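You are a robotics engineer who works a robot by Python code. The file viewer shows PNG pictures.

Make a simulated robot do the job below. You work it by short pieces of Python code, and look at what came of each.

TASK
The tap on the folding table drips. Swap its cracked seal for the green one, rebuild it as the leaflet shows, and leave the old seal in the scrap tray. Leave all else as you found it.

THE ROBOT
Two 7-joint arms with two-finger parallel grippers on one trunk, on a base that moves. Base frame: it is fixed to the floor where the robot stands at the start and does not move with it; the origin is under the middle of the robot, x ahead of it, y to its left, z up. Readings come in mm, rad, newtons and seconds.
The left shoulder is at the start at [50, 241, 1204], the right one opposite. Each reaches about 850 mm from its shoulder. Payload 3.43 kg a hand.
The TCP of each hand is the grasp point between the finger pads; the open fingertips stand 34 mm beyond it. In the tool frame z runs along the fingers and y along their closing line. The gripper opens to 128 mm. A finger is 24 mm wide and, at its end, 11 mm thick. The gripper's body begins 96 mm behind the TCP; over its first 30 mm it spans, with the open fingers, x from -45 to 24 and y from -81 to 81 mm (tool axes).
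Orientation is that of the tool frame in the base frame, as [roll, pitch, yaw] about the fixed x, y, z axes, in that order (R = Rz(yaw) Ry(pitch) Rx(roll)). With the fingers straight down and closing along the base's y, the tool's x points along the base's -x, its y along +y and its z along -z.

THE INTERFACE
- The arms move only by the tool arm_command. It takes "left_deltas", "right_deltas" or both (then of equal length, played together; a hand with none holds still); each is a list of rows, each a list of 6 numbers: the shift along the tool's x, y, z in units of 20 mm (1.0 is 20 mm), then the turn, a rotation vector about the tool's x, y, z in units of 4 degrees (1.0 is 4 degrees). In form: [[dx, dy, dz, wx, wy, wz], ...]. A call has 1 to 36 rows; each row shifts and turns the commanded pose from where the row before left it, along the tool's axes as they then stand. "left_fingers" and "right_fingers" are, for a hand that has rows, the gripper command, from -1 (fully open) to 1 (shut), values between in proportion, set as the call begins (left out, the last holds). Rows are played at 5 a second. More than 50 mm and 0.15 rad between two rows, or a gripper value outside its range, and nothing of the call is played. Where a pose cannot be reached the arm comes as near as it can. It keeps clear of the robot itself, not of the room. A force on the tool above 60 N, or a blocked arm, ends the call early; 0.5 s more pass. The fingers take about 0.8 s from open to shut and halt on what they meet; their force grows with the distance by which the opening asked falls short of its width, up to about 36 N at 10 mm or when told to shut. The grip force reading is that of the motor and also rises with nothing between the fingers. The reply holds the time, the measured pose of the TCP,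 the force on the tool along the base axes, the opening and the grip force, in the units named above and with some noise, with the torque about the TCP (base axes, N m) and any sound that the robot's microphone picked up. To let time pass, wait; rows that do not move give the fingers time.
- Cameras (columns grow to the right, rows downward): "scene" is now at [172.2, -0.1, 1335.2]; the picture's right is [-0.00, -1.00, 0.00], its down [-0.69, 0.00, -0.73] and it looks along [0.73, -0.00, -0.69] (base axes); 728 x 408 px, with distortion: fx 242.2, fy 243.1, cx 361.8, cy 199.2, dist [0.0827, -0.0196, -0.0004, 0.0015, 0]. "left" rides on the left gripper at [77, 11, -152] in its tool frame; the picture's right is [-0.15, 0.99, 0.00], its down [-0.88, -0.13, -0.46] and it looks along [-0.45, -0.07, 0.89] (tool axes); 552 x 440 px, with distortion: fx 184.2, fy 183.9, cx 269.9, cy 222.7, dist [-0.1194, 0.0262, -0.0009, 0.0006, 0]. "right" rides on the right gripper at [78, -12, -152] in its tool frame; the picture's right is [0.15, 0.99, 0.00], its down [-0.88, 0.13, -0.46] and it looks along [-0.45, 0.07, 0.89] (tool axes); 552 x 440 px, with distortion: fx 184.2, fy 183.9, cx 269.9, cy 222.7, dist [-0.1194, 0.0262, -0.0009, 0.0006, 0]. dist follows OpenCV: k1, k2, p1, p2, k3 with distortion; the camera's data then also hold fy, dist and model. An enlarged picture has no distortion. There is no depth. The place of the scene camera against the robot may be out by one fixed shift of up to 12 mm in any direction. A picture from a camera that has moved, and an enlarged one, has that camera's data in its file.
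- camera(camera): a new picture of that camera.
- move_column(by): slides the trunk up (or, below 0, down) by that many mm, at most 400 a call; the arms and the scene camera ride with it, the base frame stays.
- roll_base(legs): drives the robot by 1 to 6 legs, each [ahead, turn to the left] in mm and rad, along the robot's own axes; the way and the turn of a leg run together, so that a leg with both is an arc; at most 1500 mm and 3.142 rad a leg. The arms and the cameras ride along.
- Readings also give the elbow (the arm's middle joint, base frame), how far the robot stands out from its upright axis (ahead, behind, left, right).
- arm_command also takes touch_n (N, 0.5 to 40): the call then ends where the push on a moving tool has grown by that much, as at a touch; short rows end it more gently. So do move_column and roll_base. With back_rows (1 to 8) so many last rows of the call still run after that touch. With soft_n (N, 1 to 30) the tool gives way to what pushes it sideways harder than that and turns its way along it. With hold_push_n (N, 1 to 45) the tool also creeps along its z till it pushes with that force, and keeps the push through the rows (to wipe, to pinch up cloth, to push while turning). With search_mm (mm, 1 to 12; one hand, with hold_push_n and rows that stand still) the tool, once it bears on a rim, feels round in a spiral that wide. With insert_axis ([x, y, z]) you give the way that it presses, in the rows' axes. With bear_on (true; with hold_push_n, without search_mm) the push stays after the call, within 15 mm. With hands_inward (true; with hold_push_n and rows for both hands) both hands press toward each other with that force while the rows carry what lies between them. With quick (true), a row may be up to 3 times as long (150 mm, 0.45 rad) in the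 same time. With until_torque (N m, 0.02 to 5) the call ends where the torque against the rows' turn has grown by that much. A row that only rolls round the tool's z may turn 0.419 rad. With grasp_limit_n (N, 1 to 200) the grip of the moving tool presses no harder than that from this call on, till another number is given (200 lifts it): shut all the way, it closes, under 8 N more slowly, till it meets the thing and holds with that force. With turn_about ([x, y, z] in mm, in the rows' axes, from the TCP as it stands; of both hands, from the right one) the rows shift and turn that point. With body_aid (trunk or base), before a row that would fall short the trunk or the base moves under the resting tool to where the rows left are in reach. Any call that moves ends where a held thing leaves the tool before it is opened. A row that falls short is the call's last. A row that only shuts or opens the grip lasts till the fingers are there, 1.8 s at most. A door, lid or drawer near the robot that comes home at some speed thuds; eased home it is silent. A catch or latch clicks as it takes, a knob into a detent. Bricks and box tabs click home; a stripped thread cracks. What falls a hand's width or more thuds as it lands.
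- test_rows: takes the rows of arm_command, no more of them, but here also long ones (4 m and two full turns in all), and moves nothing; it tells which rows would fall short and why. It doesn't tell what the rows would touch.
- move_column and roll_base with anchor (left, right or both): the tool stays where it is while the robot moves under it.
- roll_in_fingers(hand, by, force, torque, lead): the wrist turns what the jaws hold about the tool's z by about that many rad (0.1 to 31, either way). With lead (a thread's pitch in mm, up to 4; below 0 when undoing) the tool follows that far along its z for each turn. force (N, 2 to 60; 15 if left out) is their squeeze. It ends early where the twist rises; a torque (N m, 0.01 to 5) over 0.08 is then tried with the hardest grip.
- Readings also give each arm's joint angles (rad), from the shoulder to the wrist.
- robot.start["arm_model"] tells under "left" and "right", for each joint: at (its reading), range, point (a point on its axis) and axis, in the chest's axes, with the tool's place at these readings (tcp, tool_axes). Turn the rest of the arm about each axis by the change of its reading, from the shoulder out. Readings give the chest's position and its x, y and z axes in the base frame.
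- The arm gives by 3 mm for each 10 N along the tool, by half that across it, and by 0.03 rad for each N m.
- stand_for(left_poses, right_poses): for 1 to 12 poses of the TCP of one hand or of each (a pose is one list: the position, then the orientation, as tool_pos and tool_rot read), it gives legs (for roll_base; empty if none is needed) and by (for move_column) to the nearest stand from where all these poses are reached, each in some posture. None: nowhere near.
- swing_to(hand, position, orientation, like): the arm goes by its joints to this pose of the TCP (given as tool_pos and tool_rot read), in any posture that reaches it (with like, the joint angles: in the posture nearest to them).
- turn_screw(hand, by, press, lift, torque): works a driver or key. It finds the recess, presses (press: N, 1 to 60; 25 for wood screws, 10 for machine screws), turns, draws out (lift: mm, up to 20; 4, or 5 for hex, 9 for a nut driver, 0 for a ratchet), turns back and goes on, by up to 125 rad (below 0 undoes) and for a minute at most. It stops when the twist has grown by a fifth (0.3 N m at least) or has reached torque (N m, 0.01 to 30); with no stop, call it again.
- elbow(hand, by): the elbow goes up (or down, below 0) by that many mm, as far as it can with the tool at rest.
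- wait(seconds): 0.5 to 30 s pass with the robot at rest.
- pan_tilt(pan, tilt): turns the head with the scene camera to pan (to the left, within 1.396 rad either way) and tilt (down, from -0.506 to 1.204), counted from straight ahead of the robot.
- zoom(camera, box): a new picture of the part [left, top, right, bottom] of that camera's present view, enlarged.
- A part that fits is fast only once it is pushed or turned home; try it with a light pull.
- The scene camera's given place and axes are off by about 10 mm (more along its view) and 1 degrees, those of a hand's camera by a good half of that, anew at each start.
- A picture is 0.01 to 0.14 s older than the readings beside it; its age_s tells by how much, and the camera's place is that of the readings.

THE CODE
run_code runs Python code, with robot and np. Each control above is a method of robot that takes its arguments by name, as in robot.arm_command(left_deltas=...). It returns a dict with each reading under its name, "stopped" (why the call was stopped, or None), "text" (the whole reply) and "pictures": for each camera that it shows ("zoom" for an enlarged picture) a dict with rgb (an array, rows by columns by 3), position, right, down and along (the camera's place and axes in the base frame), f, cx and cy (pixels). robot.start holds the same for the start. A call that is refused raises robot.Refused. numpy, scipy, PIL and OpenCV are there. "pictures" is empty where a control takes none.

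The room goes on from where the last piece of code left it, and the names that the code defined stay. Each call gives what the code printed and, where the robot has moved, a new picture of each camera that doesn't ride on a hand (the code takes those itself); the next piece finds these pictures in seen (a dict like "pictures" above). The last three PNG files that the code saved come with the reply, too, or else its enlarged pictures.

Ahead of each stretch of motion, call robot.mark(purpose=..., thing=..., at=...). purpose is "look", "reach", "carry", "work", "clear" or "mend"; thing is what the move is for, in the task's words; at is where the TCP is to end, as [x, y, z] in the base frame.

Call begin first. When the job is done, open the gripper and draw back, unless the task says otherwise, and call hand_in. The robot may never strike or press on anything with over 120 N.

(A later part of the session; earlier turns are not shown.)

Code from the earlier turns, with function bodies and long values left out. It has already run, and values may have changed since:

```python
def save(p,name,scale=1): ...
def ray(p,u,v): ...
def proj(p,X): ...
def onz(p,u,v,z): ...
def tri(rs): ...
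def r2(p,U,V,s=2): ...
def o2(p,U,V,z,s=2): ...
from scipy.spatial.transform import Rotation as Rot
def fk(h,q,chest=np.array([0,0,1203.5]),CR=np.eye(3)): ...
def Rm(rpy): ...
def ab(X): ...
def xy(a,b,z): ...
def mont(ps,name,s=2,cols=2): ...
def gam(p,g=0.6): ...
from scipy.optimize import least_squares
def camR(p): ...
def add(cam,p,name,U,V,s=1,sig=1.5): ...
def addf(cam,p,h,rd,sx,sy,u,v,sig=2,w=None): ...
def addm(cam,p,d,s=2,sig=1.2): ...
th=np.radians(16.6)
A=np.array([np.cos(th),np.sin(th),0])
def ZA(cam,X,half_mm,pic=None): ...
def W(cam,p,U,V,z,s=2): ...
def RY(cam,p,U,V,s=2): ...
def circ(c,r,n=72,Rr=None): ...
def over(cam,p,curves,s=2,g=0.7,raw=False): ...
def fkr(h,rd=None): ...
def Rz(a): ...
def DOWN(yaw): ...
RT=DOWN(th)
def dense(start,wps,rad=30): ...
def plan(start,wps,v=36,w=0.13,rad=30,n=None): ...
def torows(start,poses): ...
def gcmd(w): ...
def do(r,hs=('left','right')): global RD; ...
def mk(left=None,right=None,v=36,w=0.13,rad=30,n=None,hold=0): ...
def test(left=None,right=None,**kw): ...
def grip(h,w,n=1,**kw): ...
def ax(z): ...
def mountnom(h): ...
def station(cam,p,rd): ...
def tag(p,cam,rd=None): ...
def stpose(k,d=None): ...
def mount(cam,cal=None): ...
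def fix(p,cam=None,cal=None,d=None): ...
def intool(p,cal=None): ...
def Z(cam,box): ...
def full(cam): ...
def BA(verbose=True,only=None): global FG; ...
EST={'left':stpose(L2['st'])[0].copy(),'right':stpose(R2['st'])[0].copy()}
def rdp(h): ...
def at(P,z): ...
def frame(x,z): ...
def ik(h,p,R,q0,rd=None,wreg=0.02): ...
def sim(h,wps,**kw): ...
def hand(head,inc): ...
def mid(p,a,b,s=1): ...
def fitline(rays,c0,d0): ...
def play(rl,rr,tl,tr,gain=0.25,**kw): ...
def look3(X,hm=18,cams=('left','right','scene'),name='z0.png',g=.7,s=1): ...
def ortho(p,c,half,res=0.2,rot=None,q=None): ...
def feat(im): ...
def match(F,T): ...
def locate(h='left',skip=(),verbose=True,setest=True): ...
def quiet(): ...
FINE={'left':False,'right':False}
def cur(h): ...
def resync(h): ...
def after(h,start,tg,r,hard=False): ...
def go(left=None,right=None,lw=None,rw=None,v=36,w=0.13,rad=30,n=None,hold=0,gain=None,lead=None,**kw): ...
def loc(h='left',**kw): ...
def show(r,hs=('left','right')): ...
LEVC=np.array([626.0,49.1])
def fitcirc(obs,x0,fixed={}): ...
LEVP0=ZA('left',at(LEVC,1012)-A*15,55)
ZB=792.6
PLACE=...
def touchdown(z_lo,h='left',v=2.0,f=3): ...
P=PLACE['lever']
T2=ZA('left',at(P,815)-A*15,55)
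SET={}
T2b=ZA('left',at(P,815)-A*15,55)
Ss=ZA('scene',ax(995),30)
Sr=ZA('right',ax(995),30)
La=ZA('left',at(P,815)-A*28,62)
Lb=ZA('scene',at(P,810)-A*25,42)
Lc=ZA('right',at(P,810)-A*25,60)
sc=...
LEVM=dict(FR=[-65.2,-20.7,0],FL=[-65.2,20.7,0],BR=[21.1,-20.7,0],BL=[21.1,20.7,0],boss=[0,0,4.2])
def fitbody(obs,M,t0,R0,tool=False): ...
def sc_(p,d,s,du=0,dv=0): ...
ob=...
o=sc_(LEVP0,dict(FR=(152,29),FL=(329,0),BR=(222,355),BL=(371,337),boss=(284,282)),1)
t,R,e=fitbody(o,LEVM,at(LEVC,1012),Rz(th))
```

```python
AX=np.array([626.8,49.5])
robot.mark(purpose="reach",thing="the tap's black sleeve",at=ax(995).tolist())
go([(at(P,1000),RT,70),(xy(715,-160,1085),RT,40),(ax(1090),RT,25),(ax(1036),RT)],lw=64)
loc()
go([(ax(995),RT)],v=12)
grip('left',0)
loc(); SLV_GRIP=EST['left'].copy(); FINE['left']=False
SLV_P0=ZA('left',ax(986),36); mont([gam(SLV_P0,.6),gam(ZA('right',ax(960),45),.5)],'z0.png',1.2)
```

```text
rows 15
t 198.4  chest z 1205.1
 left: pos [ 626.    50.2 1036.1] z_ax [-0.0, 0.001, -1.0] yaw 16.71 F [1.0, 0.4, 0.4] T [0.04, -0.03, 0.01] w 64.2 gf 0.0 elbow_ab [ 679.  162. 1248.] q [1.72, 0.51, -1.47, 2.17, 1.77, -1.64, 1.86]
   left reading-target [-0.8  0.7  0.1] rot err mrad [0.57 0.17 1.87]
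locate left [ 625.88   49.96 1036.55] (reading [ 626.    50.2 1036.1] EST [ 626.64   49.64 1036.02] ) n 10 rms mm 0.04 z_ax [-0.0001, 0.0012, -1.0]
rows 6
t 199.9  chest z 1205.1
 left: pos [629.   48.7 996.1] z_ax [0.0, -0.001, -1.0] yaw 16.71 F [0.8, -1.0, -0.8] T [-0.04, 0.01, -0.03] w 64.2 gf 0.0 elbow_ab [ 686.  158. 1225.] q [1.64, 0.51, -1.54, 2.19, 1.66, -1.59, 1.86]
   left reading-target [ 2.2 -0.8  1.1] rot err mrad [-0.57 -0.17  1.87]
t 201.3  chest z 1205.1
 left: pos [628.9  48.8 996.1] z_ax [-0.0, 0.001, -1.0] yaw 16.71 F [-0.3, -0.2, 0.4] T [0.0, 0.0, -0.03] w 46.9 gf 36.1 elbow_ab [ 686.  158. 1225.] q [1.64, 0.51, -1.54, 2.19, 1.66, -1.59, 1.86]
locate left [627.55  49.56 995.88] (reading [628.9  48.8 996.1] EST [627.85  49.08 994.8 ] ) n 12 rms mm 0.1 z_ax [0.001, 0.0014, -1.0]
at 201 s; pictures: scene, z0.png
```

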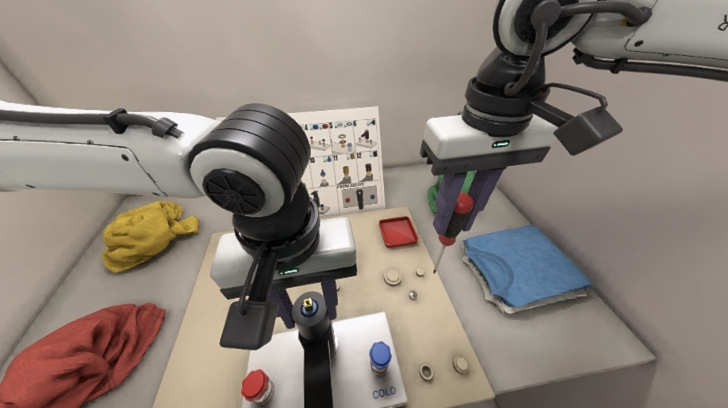

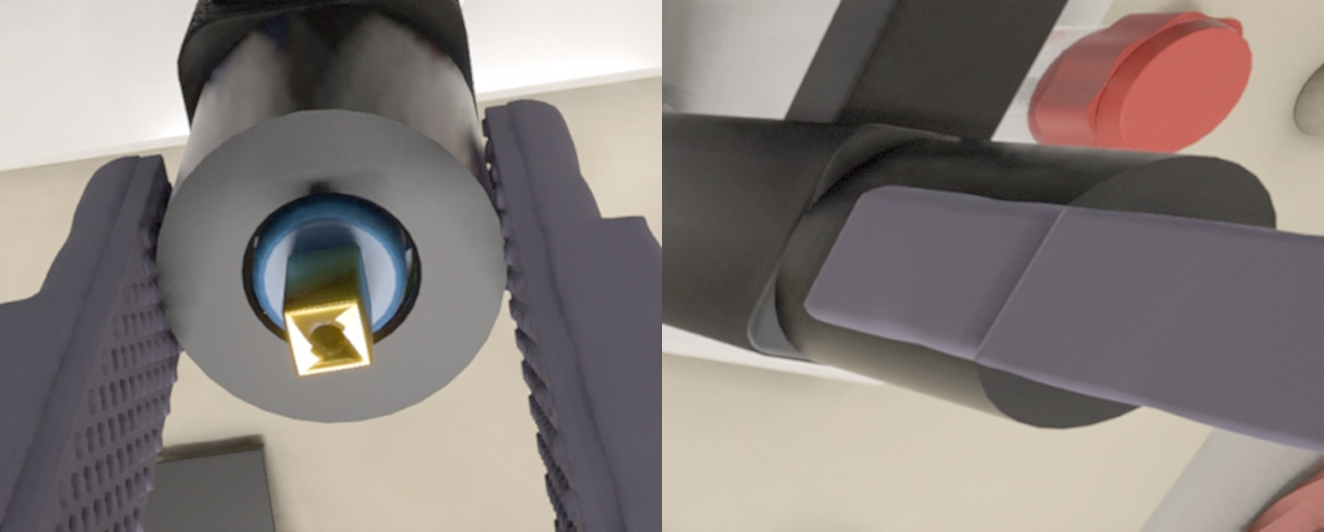

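```python
robot.mark(purpose="work",thing="the tap's black sleeve",at=ax(1080).tolist())
p0,R0_=cur('left')
r=go([(p0+[0,0,22],R0_)],v=4.5,touch_n=22)
mont([gam(ZA('left',ax(1000),40),.6),gam(ZA('right',ax(955),45),.5)],'z0.png',1.2)
```

```text
rows 8
t 203.3  chest z 1205.1
 left: pos [ 626.8   49.6 1016.2] z_ax [-0.0, 0.001, -1.0] yaw 16.71 F [-0.2, 0.7, -0.6] T [0.01, 0.02, 0.03] w 46.9 gf 36.1 elbow_ab [ 681.  160. 1236.] q [1.68, 0.51, -1.5, 2.17, 1.72, -1.62, 1.86]
  ['heard: pop']
   left reading-target [-1.05  0.52 -0.6 ] rot err mrad [0.65 0.2  1.59]
at 203 s; pictures: scene, z0.png
```

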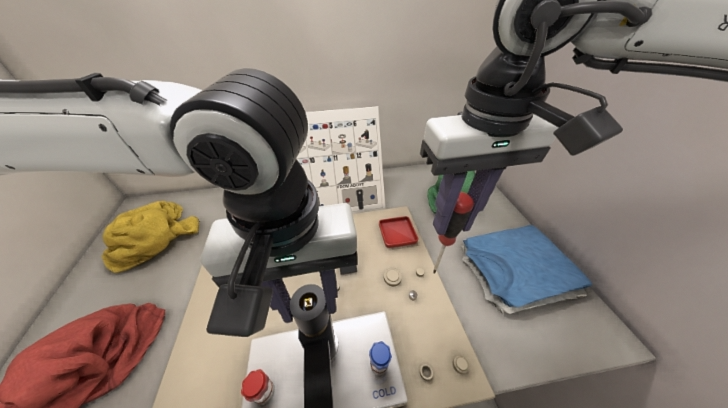

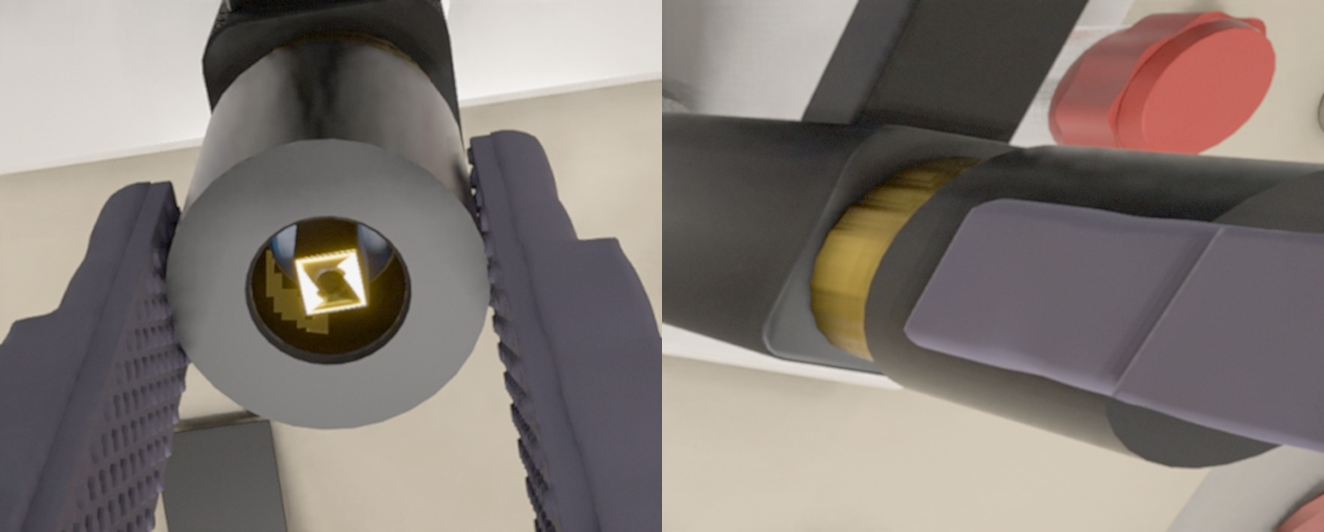

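```python
T3=ZA('right',ax(955),45)
def pp(p,l,s=1,du=0,dv=0): return [(p,(u-du+.5)/s-.5,(v-dv+.5)/s-.5) for u,v in l]
x,e=fitcirc(pp(T3,[(865,310),(878,262),(925,200),(872,358),(985,160)],1.2,662),[626.8,49.5,955,23.5],{0:626.8,1:49.5,3:23.5}); print('sleeve bottom',x,e)
x2,e=fitcirc(pp(T3,[(811,285),(822,245),(865,195),(822,330),(850,352),(940,160)],1.2,662),[626.8,49.5,933,20],{0:626.8,1:49.5}); print('nut bottom',x2,e)
loc(); SLV_OFF=EST['left'][2]-x[2]; print('TCP above sleeve bottom',SLV_OFF); FINE['left']=False
P=PLACE['sleeve']; p0,R0_=cur('left'); zc=1004.5+SLV_OFF+12
WL=[(np.array([p0[0],p0[1],zc+18]),RT,18),(xy(730,-25,zc+20),RT,50),(at(P,1010),RT,60),(at(P,ZB+SLV_OFF+6),RT)]
sim('left',WL); test(WL)
```

```text
sleeve bottom [626.8  49.5 956.1  23.5] [-0.27  0.07  0.14  0.01  0.07]
nut bottom [626.8   49.5  936.87  19.83] [-0.05  0.33 -0.17 -0.19  0.32 -0.25]
locate left [ 627.9   48.7 1016.7] (reading [ 626.8   49.6 1016.2] EST [ 627.64   49.19 1016.68] ) n 12 rms mm 0.07 z_ax [-0.0002, 0.0019, -1.0]
TCP above sleeve bottom 60.59575958183461
0 [ 1.7   0.51 -1.48  2.17  1.75 -1.64  1.86] err 0.0 elbow [ 682.  160. 1242.] wrist [ 616. -132. 1265.]
3 [ 1.8   0.59 -1.37  2.08  1.9  -1.76  1.73] err 0.0 elbow [ 669.  186. 1269.] wrist [ 642. -107. 1332.]
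6 [ 1.76  0.8  -1.38  1.95  1.82 -1.82  1.38] err 0.0 elbow [ 644.  244. 1251.] wrist [ 717.  -37. 1329.]
9 [ 1.65  0.92 -1.45  1.81  1.66 -1.74  1.09] err 0.0 elbow [ 627.  273. 1224.] wrist [ 782.   20. 1276.]
12 [ 1.49  0.94 -1.53  1.72  1.52 -1.55  0.96] err 0.0 elbow [ 622.  280. 1190.] wrist [ 810.   45. 1184.]
15 [ 1.35  0.91 -1.6   1.67  1.42 -1.38  0.95] err 0.0 elbow [ 623.  273. 1160.] wrist [ 810.   45. 1101.]
end [ 1.34  0.91 -1.6   1.66  1.41 -1.37  0.95] err 0.0 elbow [ 624.  273. 1158.] wrist [ 810.   45. 1095.]
every row is in reach
at 203 s; pictures: scene, 458_zoom.png, 459_zoom.png, 460_zoom.png
```

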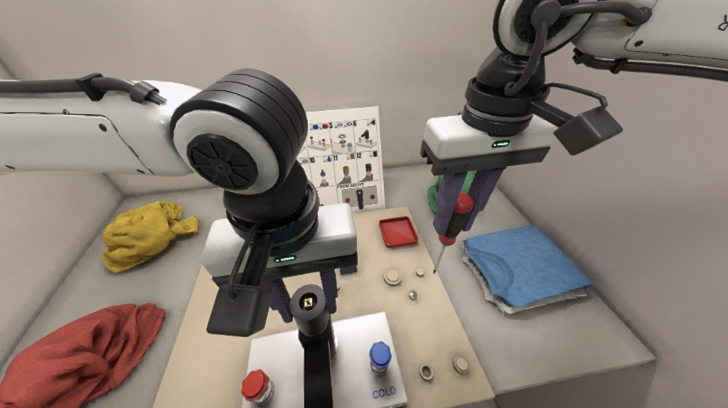

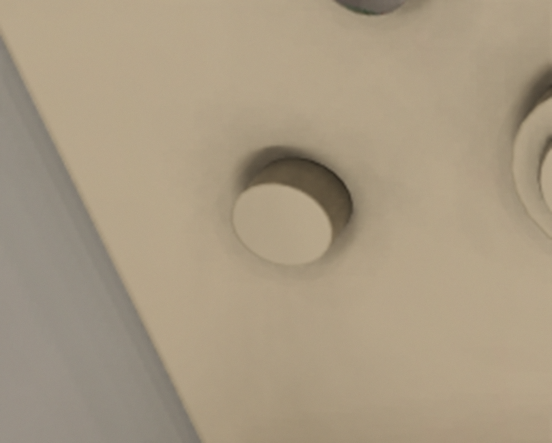

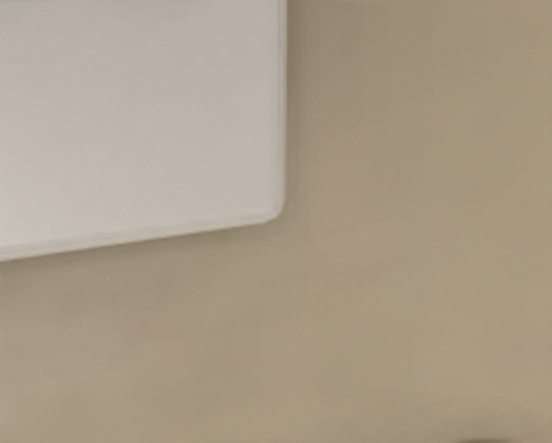

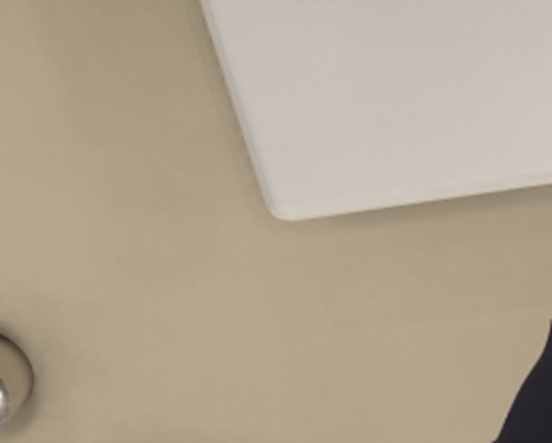

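```python
robot.mark(purpose="carry",thing="the tap's black sleeve",at=at(P,ZB+SLV_OFF).tolist())
go(WL,v=32)
r=touchdown(ZB+SLV_OFF-5)
if r['stopped']:
    SET['sleeve']=dict(cmd=cur('left'),pic_held=ZA('left',at(P,843),36))
    robot.mark(purpose="clear",thing="the tap's black sleeve",at=at(P,930).tolist())
    grip('left',60); SET['sleeve']['pic']=ZA('left',at(P,843),36)
    Ss=ZA('scene',ax(975),38); Sr=ZA('right',ax(965),42)
    mont([gam(SET['sleeve']['pic_held'],.6),gam(SET['sleeve']['pic'],.6),gam(Sr,.6),gam(Ss,.6)],'z0.png',1.1)
```

```text
rows 18
t 207.3  chest z 1208.8
 left: pos [764.9 275.7 858.1] z_ax [-0.002, -0.002, -1.0] yaw 16.65 F [0.2, -0.1, 0.0] T [-0.01, -0.02, 0.0] w 46.9 gf 35.9 elbow_ab [ 621.  272. 1155.] q [1.32, 0.91, -1.58, 1.64, 1.4, -1.37, 0.94]
   left reading-target [ 1.51  1.17 -1.1 ] rot err mrad [-2.38  2.42  0.87]
rows 8
t 209.5 STOPPED: stopped in row 8 (left hand): the force on the tool changed by as much as was asked; the commanded pose now lies on the row's line, as far along as the tool got chest z 1208.7
 left: pos [764.3 273.3 849.8] z_ax [-0.002, -0.002, -1.0] yaw 16.65 F [-0.3, -0.5, -1.0] T [0.01, 0.02, 0.03] w 46.9 gf 36.0 elbow_ab [ 623.  269. 1153.] q [1.3, 0.9, -1.58, 1.63, 1.39, -1.36, 0.94]
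   left reading-target [ 0.61 -1.47  1.6 ] rot err mrad [-2.03  2.06  0.74]
t 210.3  chest z 1208.7
 left: pos [764.3 273.3 849.7] z_ax [-0.002, -0.002, -1.0] yaw 16.65 F [-0.1, -0.4, 0.5] T [0.0, 0.0, 0.02] w 60.9 gf 0.1 elbow_ab [ 623.  269. 1153.] q [1.3, 0.9, -1.58, 1.63, 1.39, -1.36, 0.94]
at 210 s; pictures: scene, z0.png
```

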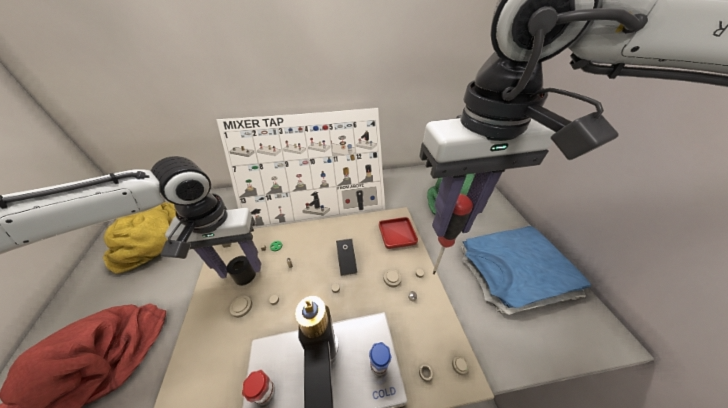

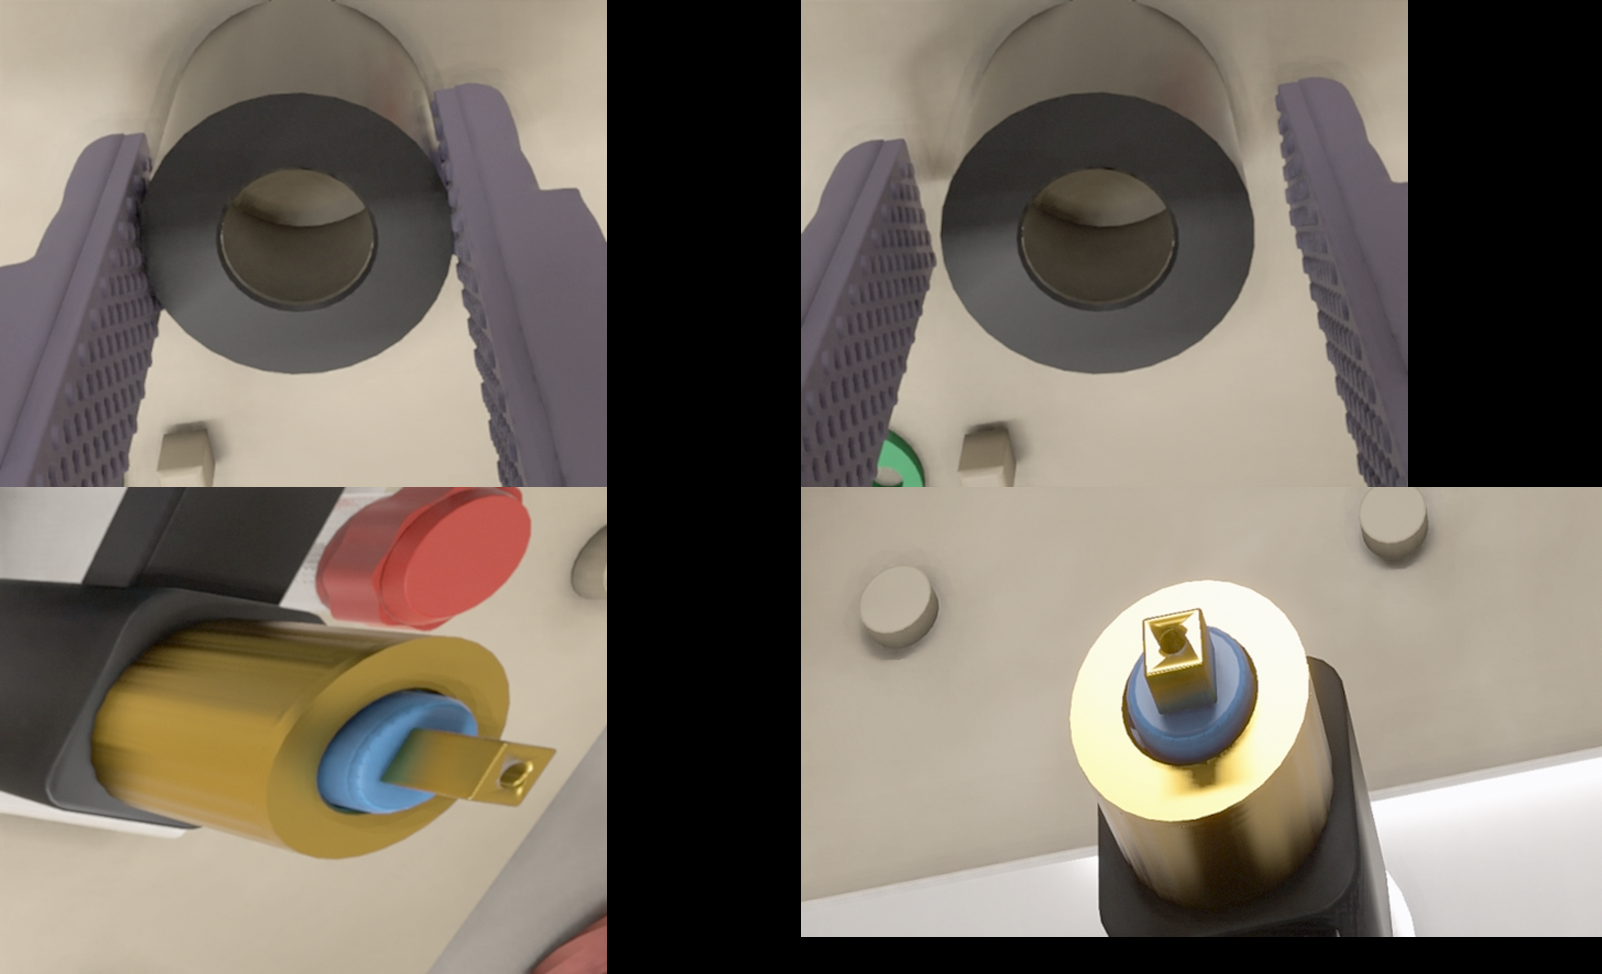

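```python
ZB=790.3
x,e=fitcirc(pp(Ss,[(1205,580),(1308,680),(1170,821),(1071,715),(1110,625),(1275,775)],1.1,801,487)+pp(Sr,[(455,637),(509,700),(335,858),(268,790),(340,672),(430,822)],1.1,0,487),[626.8,49.5,983,19.8]); print('nut top',x,e)
NUT_TOP0=x[2]; NUT_PICS0=(Ss,Sr)
robot.mark(purpose="reach",thing="the tap's brass nut",at=ax(995).tolist())
go([(at(P,990),RT,60),(xy(710,-45,1075),RT,50),(ax(1085),RT,25),(ax(1030),RT)],lw=54)
loc()
go([(ax(994),RT)],v=12)
loc()
N0=ZA('left',ax(983),32); mont([gam(N0,.8)],'z0.png',1.2,1)
```

```text
nut top [626.94  49.59 982.    20.47] [ 0.53 -0.26 -0.26  0.12  0.36  0.17 -0.1  -0.09 -0.36 -0.53  0.63 -0.22]
rows 16
t 213.8  chest z 1207.0
 left: pos [ 626.2   49.2 1030.8] z_ax [-0.003, -0.001, -1.0] yaw 16.65 F [-0.2, 0.3, -0.2] T [-0.02, -0.04, 0.0] w 53.7 gf 0.1 elbow_ab [ 681.  160. 1235.] q [1.66, 0.51, -1.44, 2.17, 1.73, -1.66, 1.86]
   left reading-target [-0.6 -0.3  0.8] rot err mrad [-1.43  2.71  0.87]
locate left [ 626.73   49.94 1030.66] (reading [ 626.2   49.2 1030.8] EST [ 626.68   49.44 1030.16] ) n 12 rms mm 0.06 z_ax [-0.0011, -0.0014, -1.0]
rows 6
t 215.3  chest z 1207.0
 left: pos [628.3  47.9 994.2] z_ax [-0.002, -0.002, -1.0] yaw 16.65 F [0.1, 0.3, -0.3] T [-0.01, 0.01, 0.0] w 53.7 gf 0.0 elbow_ab [ 684.  162. 1213.] q [1.59, 0.51, -1.51, 2.19, 1.63, -1.62, 1.86]
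   left reading-target [ 1.5 -1.6  0.2] rot err mrad [-2.38  2.42  0.87]
locate left [627.55  48.75 993.94] (reading [628.3  47.9 994.2] EST [627.06  48.78 993.64] ) n 12 rms mm 0.11 z_ax [-0.0017, -0.0018, -1.0]
at 215 s; pictures: scene, z0.png
```

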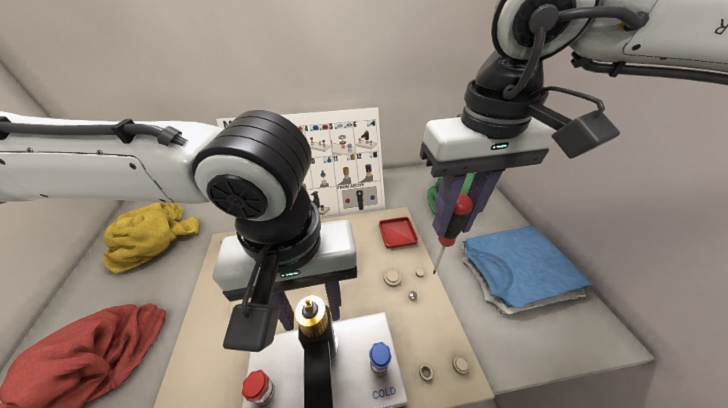

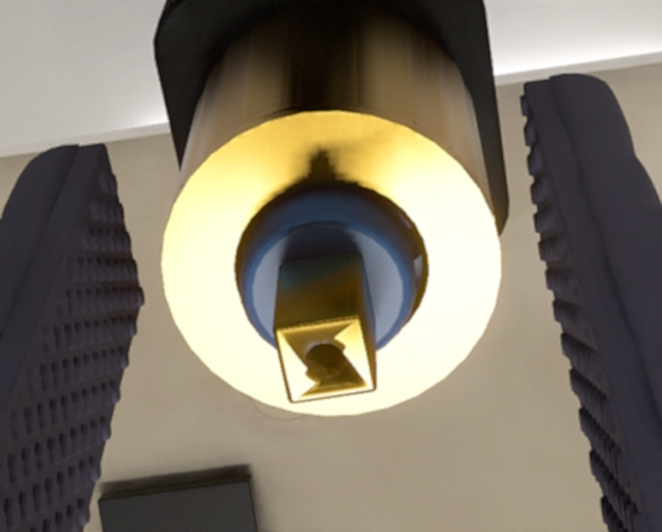

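```python
AX=np.array([626.9,49.55])
go([(ax(994),RT)],v=2,lw=0,hold=1)
robot.mark(purpose="work",thing="the tap's brass nut",at=ax(1000).tolist())
r=do(robot.roll_in_fingers(hand='left',by=-5,force=36,torque=1.5,lead=-1.5),['left']); resync('left')
loc()
Ss=ZA('scene',ax(975),38); Sr=ZA('right',ax(965),42); N1=ZA('left',ax(983),32)
mont([gam(N1,.8),gam(Sr,.6),gam(Ss,.6)],'z0.png',1.1)
```

```text
rows 3
t 216.9  chest z 1207.0
 left: pos [626.2  49.3 993.7] z_ax [-0.002, -0.002, -1.0] yaw 16.65 F [0.1, -0.9, 0.0] T [0.01, -0.01, 0.0] w 40.4 gf 35.9 elbow_ab [ 680.  159. 1215.] q [1.59, 0.51, -1.51, 2.19, 1.63, -1.62, 1.87]
   left reading-target [-0.7  -0.25 -0.3 ] rot err mrad [-2.38  2.42  0.87]
t 247.9  chest z 1207.0
 left: pos [628.2  50.  995.3] z_ax [-0.003, -0.001, -1.0] yaw -57.73 F [-0.8, 0.0, 0.4] T [0.02, 0.01, -0.01] w 61.4 gf 0.1 elbow_ab [ 682.  155. 1176.] q [1.44, 0.5, -1.36, 2.18, 1.57, -1.76, 0.57]
  ['fingers rolled: -4.992', 'strokes: 3']
locate left [627.12  49.71 995.52] (reading [628.2  50.  995.3] EST [628.2  50.  995.3] ) n 7 rms mm 0.27 z_ax [-0.0029, 0.0003, -1.0]
at 248 s; pictures: scene, z0.png
```

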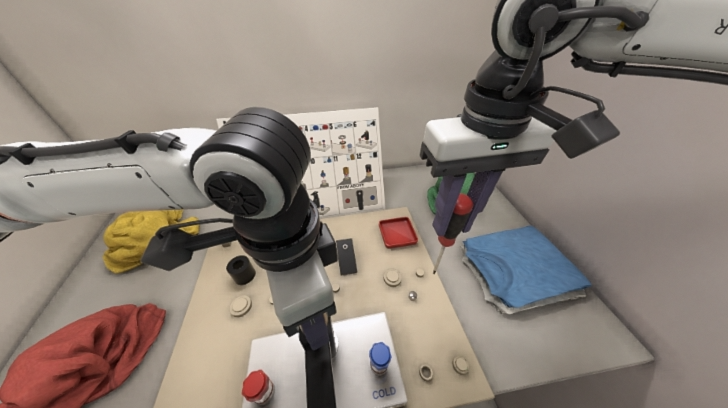

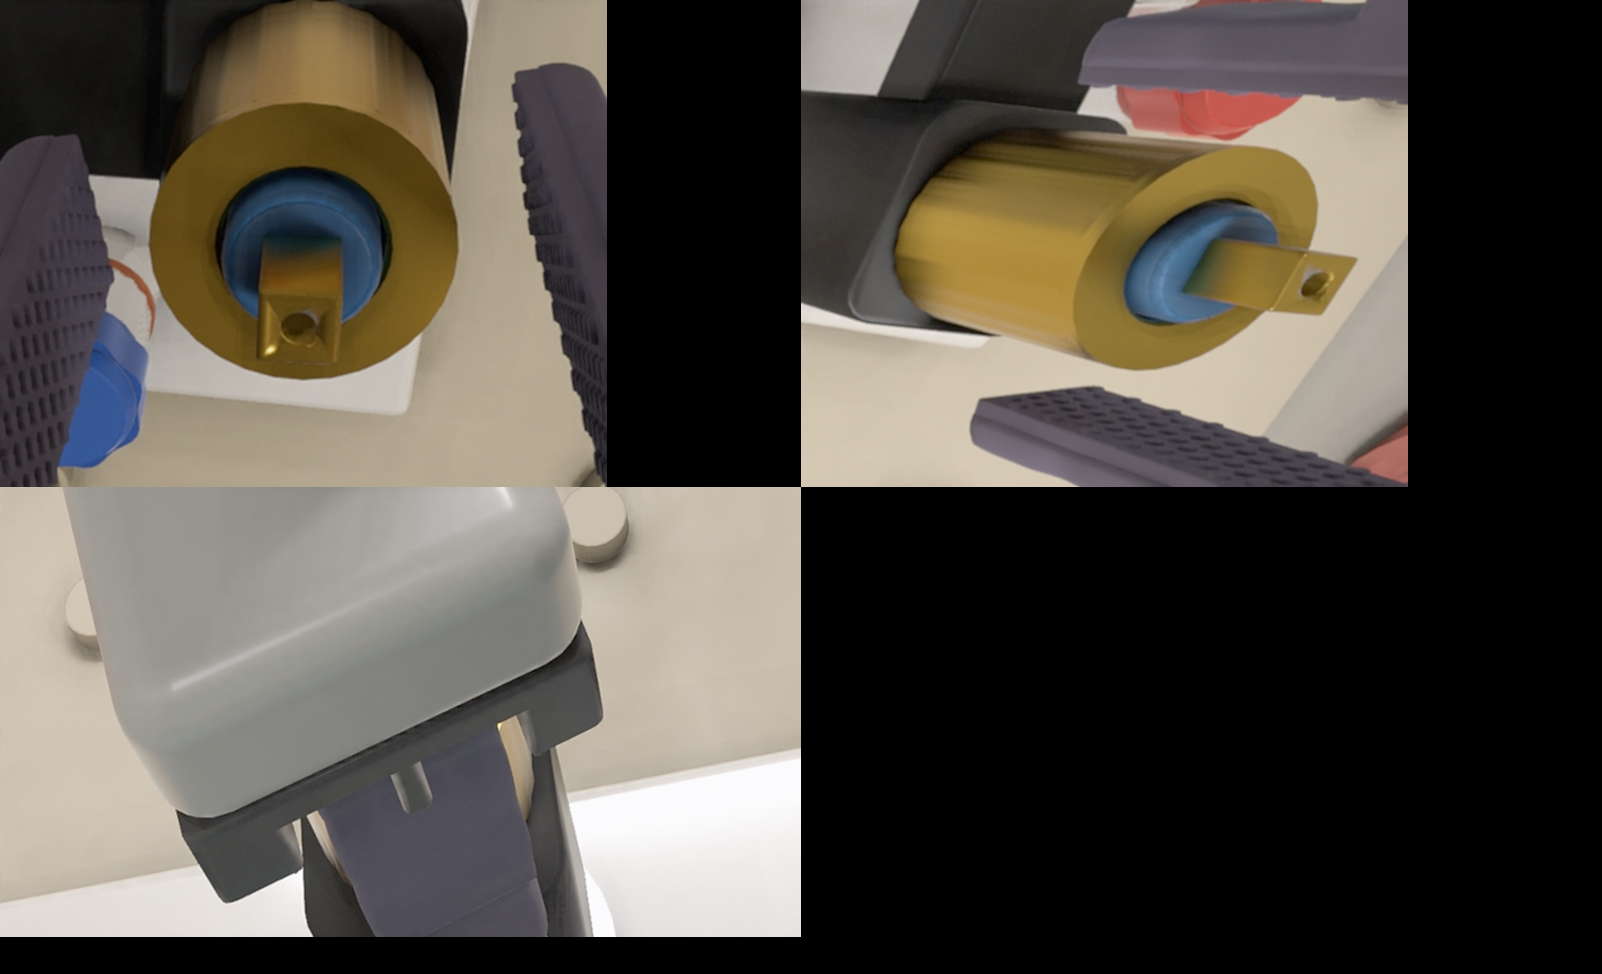

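```python
r=do(robot.roll_in_fingers(hand='left',by=-25,force=25,torque=1.5,lead=-1.5),['left']); resync('left')
loc()
Ss=ZA('scene',ax(975),38); Sr=ZA('right',ax(965),42); N1=ZA('left',ax(988),32)
mont([gam(N1,.8),gam(Sr,.6),gam(Ss,.6)],'z0.png',1.1)
```

```text
t 313.9  chest z 1209.0
 left: pos [627.7  48.7 998.7] z_ax [0.005, -0.002, -1.0] yaw 61.86 F [-0.4, -0.2, -0.4] T [0.02, -0.04, -0.03] w 61.4 gf 0.0 elbow_ab [ 677.  146. 1146.] q [1.32, 0.46, -1.24, 2.19, 1.51, -1.87, 2.66]
  ['fingers rolled: -14.661', 'strokes: 6']
locate left [626.98  49.53 998.47] (reading [627.7  48.7 998.7] EST [627.7  48.7 998.7] ) n 11 rms mm 0.24 z_ax [0.0059, -0.0039, -1.0]
at 314 s; pictures: scene, z0.png
```

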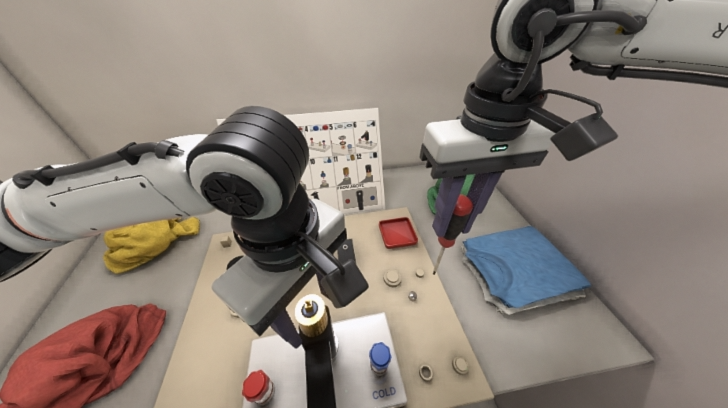

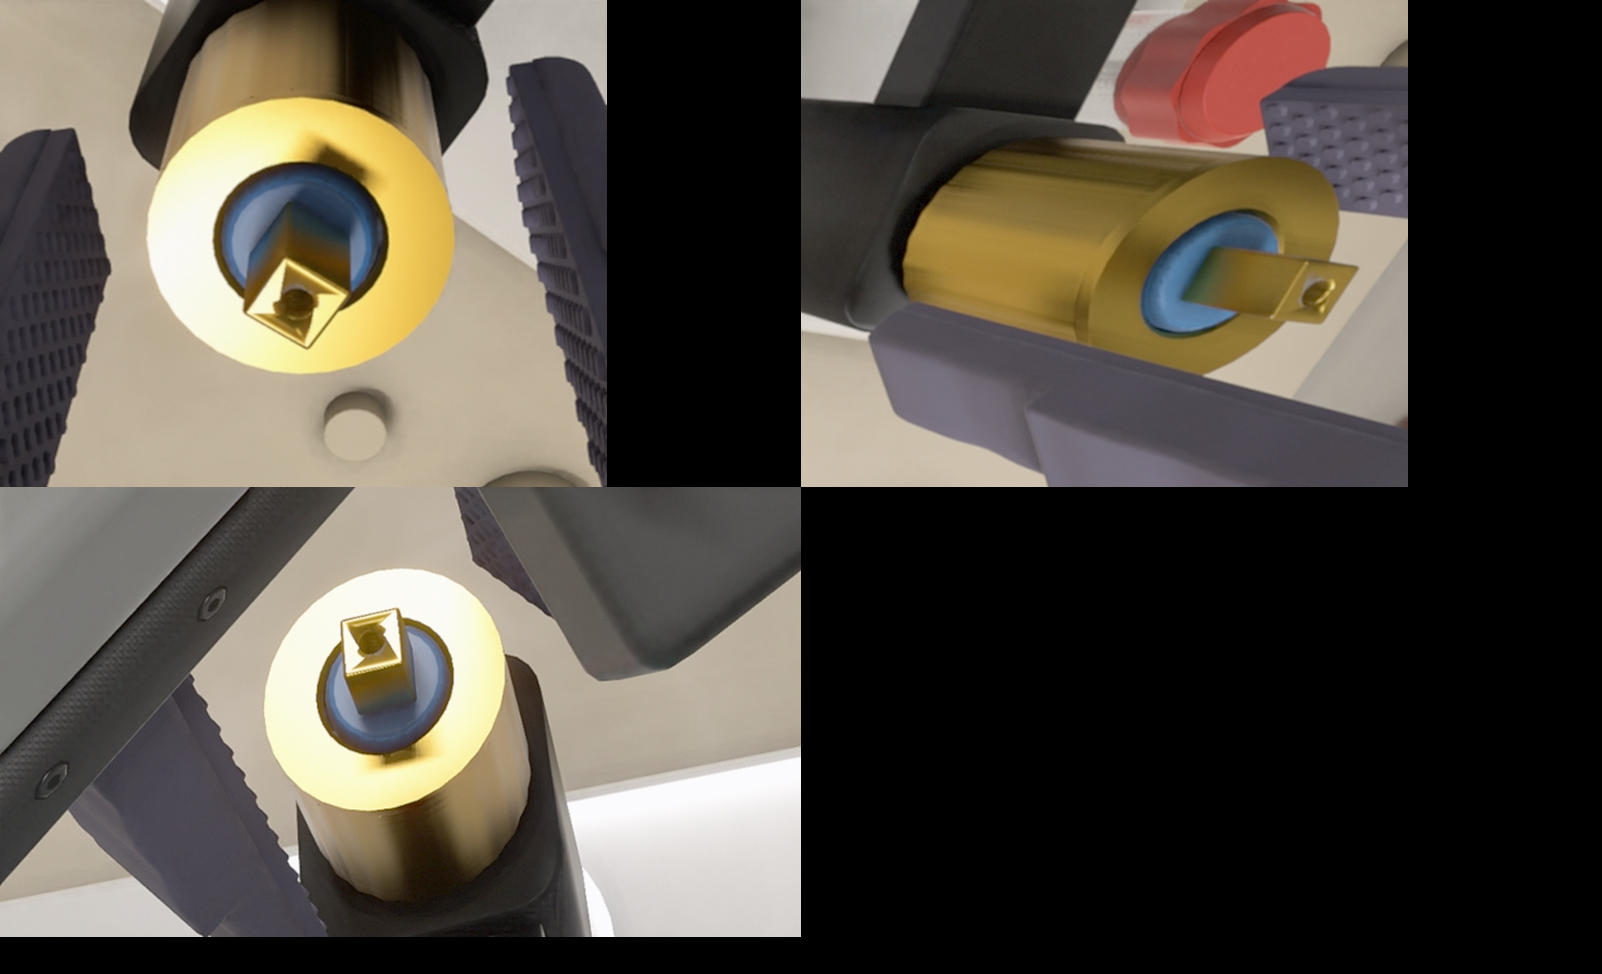

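```python
r=do(robot.roll_in_fingers(hand='left',by=-14,force=25,torque=1.5,lead=-1.5),['left']); resync('left')
loc()
Ss=ZA('scene',ax(975),38); Sr=ZA('right',ax(965),42); N1=ZA('left',ax(990),32)
mont([gam(N1,.8),gam(Sr,.6),gam(Ss,.6)],'z0.png',1.1)
```

```text
t 394.0  chest z 1211.6
 left: pos [ 627.1   49.3 1001.3] z_ax [0.012, -0.007, -1.0] yaw -48.62 F [0.4, -0.5, -0.3] T [-0.01, 0.01, 0.02] w 62.2 gf 0.0 elbow_ab [ 682.  157. 1184.] q [1.46, 0.5, -1.37, 2.2, 1.56, -1.74, 0.73]
  ['fingers rolled: -10.647', 'strokes: 8']
locate left [ 627.56   49.45 1001.28] (reading [ 627.1   49.3 1001.3] EST [ 627.1   49.3 1001.3] ) n 8 rms mm 0.29 z_ax [0.0124, -0.0061, -0.9999]
at 394 s; pictures: scene, z0.png
```

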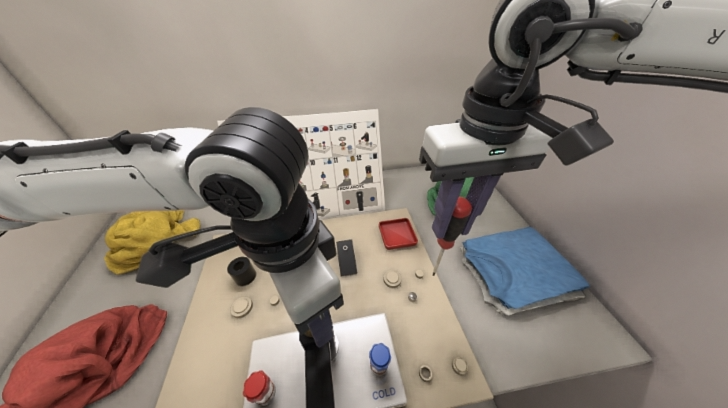

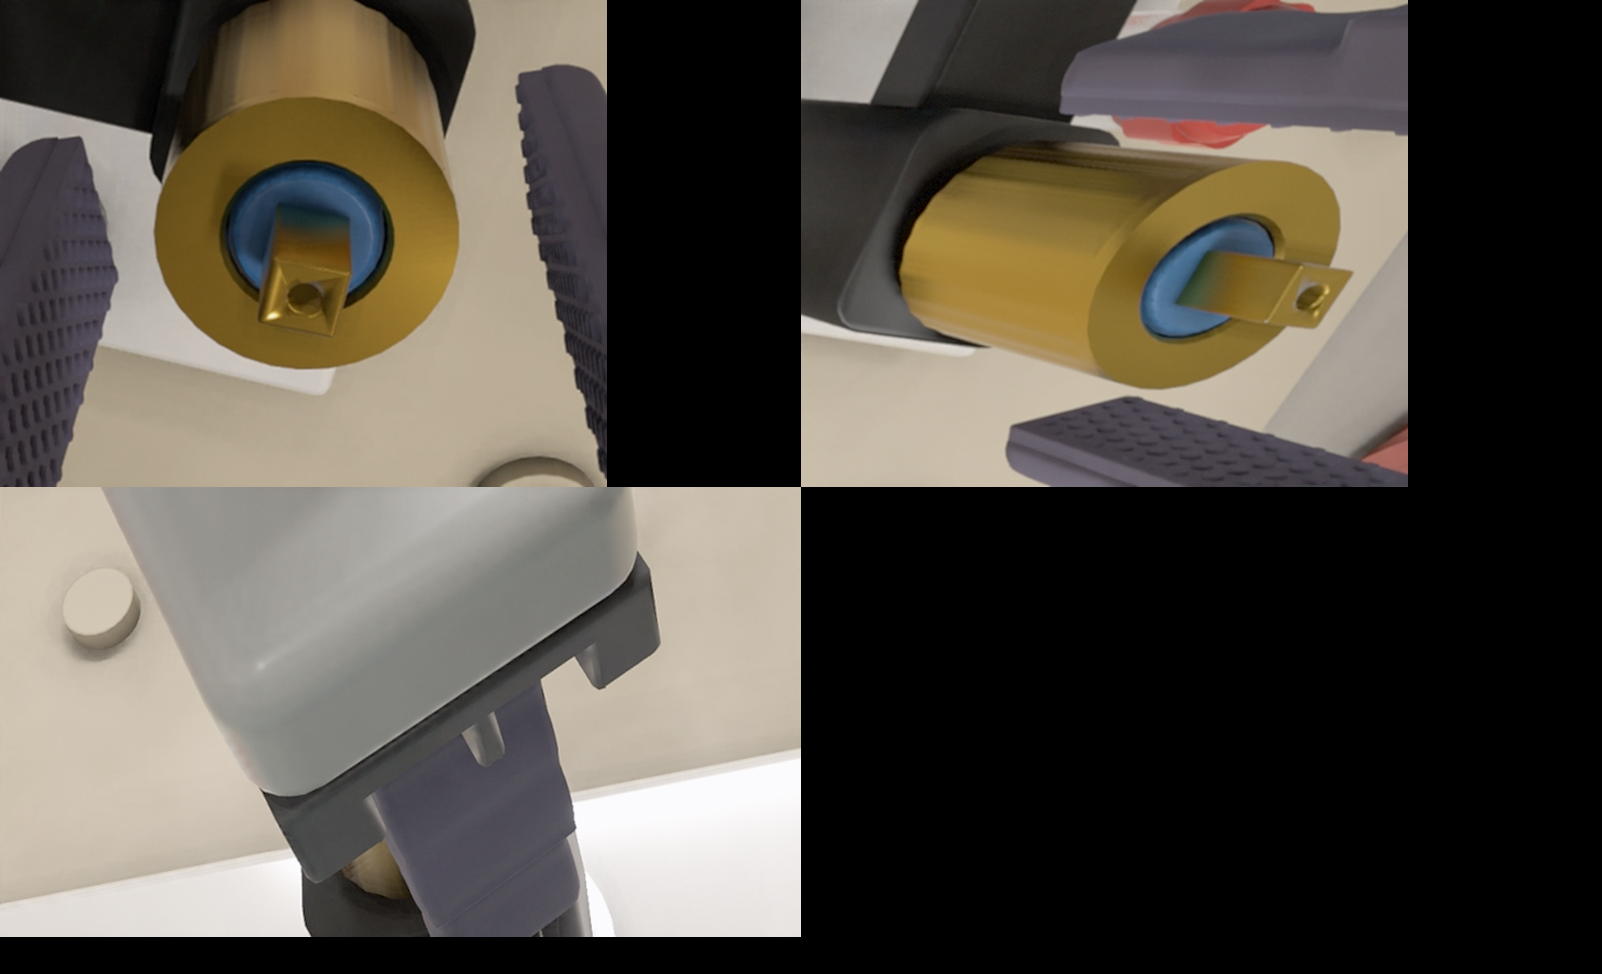

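```python
def ztop(p,stem,pts,s=1.1,du=801):
    sp=W(None,p,stem[0]-du,stem[1],1004.45,s)
    x,e=fitcirc(pp(p,pts,s,du),[sp[0],sp[1],985,20.3],{3:20.3,1:sp[1]+.45}); return sp,x,np.abs(e).max()
print(ztop(Sr,(1311,297),[(1270,161),(1340,220),(1158,389),(1087,325),(1165,205),(1260,347)]))
print('nut top own cam',fitcirc(pp(N1,[(306,97),(459,238),(308,370),(155,235),(200,137),(415,137),(410,335),(205,333)],1.1),[627,49.5,988,20.3],{3:20.3}))
print('start own cam',fitcirc(pp(N0,[(330,111),(502,265),(330,416),(162,265),(212,157),(450,155),(448,375),(213,374)],1.2),[627,49.5,982,20.3],{3:20.3}))
print('stem own',W(None,N1,304,298,1004.45,1.1),W(None,N0,325,360,1004.45,1.2))
```

```text
(array([ 628.25,   49.93, 1004.45]), array([628.48,  50.38, 987.7 ,  20.3 ]), np.float64(0.3482182227505177))
nut top own cam (array([627.06,  50.15, 989.86,  20.3 ]), array([ 0.05, -0.11,  0.07,  0.03, -0.04,  0.04,  0.05, -0.08]))
start own cam (array([626.45,  49.52, 985.04,  20.3 ]), array([ 0.08,  0.04, -0.06, -0.02, -0.15,  0.03, -0.09,  0.16]))
stem own [ 627.12   49.34 1004.45] [ 627.68   49.14 1004.45]
at 394 s; pictures: none, as the robot has not moved
```

```python
RN=DOWN(np.radians(-48.6))
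go([(ax(1000),RN)],v=2,lw=0,hold=1)
p0,R0_=cur('left'); z0=rdp('left')[0][2]
r=go([(p0+[0,0,9],R0_)],v=2.2,touch_n=9)
Sr=ZA('right',ax(965),42); N1=ZA('left',ax(995),32)
mont([gam(N1,.8),gam(Sr,.6)],'z0.png',1.1)
```

```text
rows 4
t 395.2  chest z 1211.6
 left: pos [ 627.2   49.  1001.6] z_ax [0.007, -0.002, -1.0] yaw -48.62 F [1.0, 0.4, 3.1] T [-0.04, -0.06, -0.02] w 39.9 gf 36.3 elbow_ab [ 683.  156. 1185.] q [1.46, 0.49, -1.37, 2.19, 1.57, -1.74, 0.74]
   left reading-target [ 0.3  -0.55  1.6 ] rot err mrad [-2.13 -6.66 -0.35]
rows 7
t 397.1  chest z 1210.2
 left: pos [ 626.8   49.9 1009. ] z_ax [0.002, 0.0, -1.0] yaw -48.51 F [-0.1, 0.1, -0.4] T [0.0, -0.04, 0.02] w 39.9 gf 35.8 elbow_ab [ 685.  159. 1204.] q [1.53, 0.5, -1.4, 2.19, 1.63, -1.71, 0.73]
   left reading-target [ 0.36  0.5  -0.02] rot err mrad [ 0.3  -1.86  1.64]
at 397 s; pictures: scene, z0.png
```

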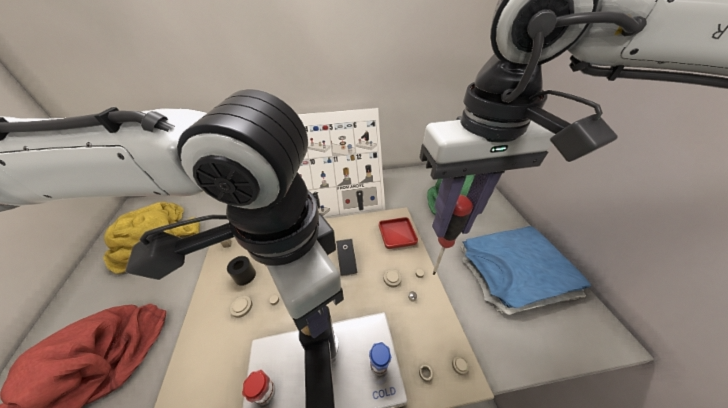

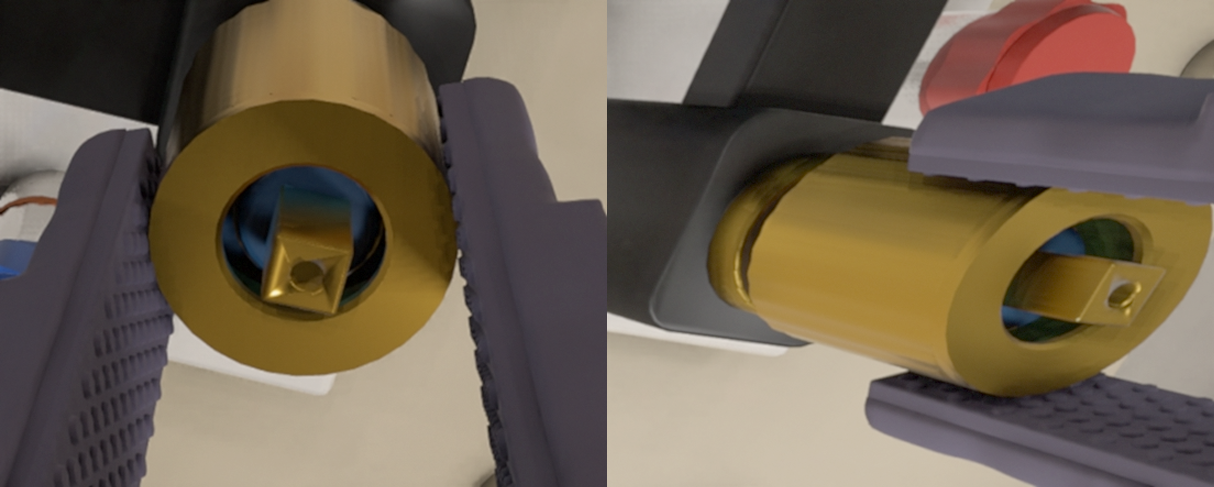

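```python
NUT_OFF=58.8; P=PLACE['nut']; p0,R0_=cur('left')
robot.mark(purpose="carry",thing="the tap's brass nut",at=at(P,ZB+NUT_OFF).tolist())
go([(ax(1078),R0_)],v=14)
Sr=ZA('right',ax(972),40)
WL=[(ax(1092),R0_,12),(xy(760,-122,1085),DOWN(np.radians(-10)),50),(at(P,1000),RT,60),(at(P,ZB+NUT_OFF+5),RT)]
sim('left',WL); test(WL); mont([gam(Sr,.6)],'z0.png',1.6,1)
```

```text
rows 8
t 399.2  chest z 1215.4
 left: pos [ 628.6   50.2 1077.8] z_ax [0.004, -0.001, -1.0] yaw -48.74 F [0.4, 0.3, -1.5] T [0.02, -0.05, 0.01] w 39.9 gf 35.4 elbow_ab [ 683.  157. 1256.] q [1.7, 0.5, -1.35, 2.13, 1.82, -1.75, 0.72]
   left reading-target [ 1.7   0.65 -0.2 ] rot err mrad [-0.59 -3.65 -2.6 ]
0 [ 1.72  0.49 -1.33  2.11  1.85 -1.77  0.71] err 0.0 elbow [ 680.  156. 1262.] wrist [ 617. -131. 1326.]
3 [ 1.72  0.53 -1.38  1.9   1.78 -1.77  0.81] err 0.0 elbow [ 678.  167. 1260.] wrist [ 691. -127. 1324.]
6 [ 1.7   0.5  -1.45  1.62  1.69 -1.75  0.91] err 0.0 elbow [ 681.  159. 1253.] wrist [ 773. -121. 1308.]
9 [ 1.6   0.41 -1.52  1.27  1.58 -1.64  0.97] err 0.0 elbow [ 689.  132. 1226.] wrist [ 857. -116. 1246.]
12 [ 1.45  0.36 -1.59  1.11  1.49 -1.47  0.94] err 0.0 elbow [ 689.  115. 1179.] wrist [ 880. -115. 1146.]
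15 [ 1.36  0.33 -1.62  1.04  1.45 -1.37  0.92] err 0.0 elbow [ 685.  106. 1152.] wrist [ 880. -115. 1090.]
end [ 1.36  0.33 -1.62  1.04  1.45 -1.37  0.92] err 0.0 elbow [ 685.  106. 1152.] wrist [ 880. -115. 1090.]
every row is in reach
at 399 s; pictures: scene, z0.png
```

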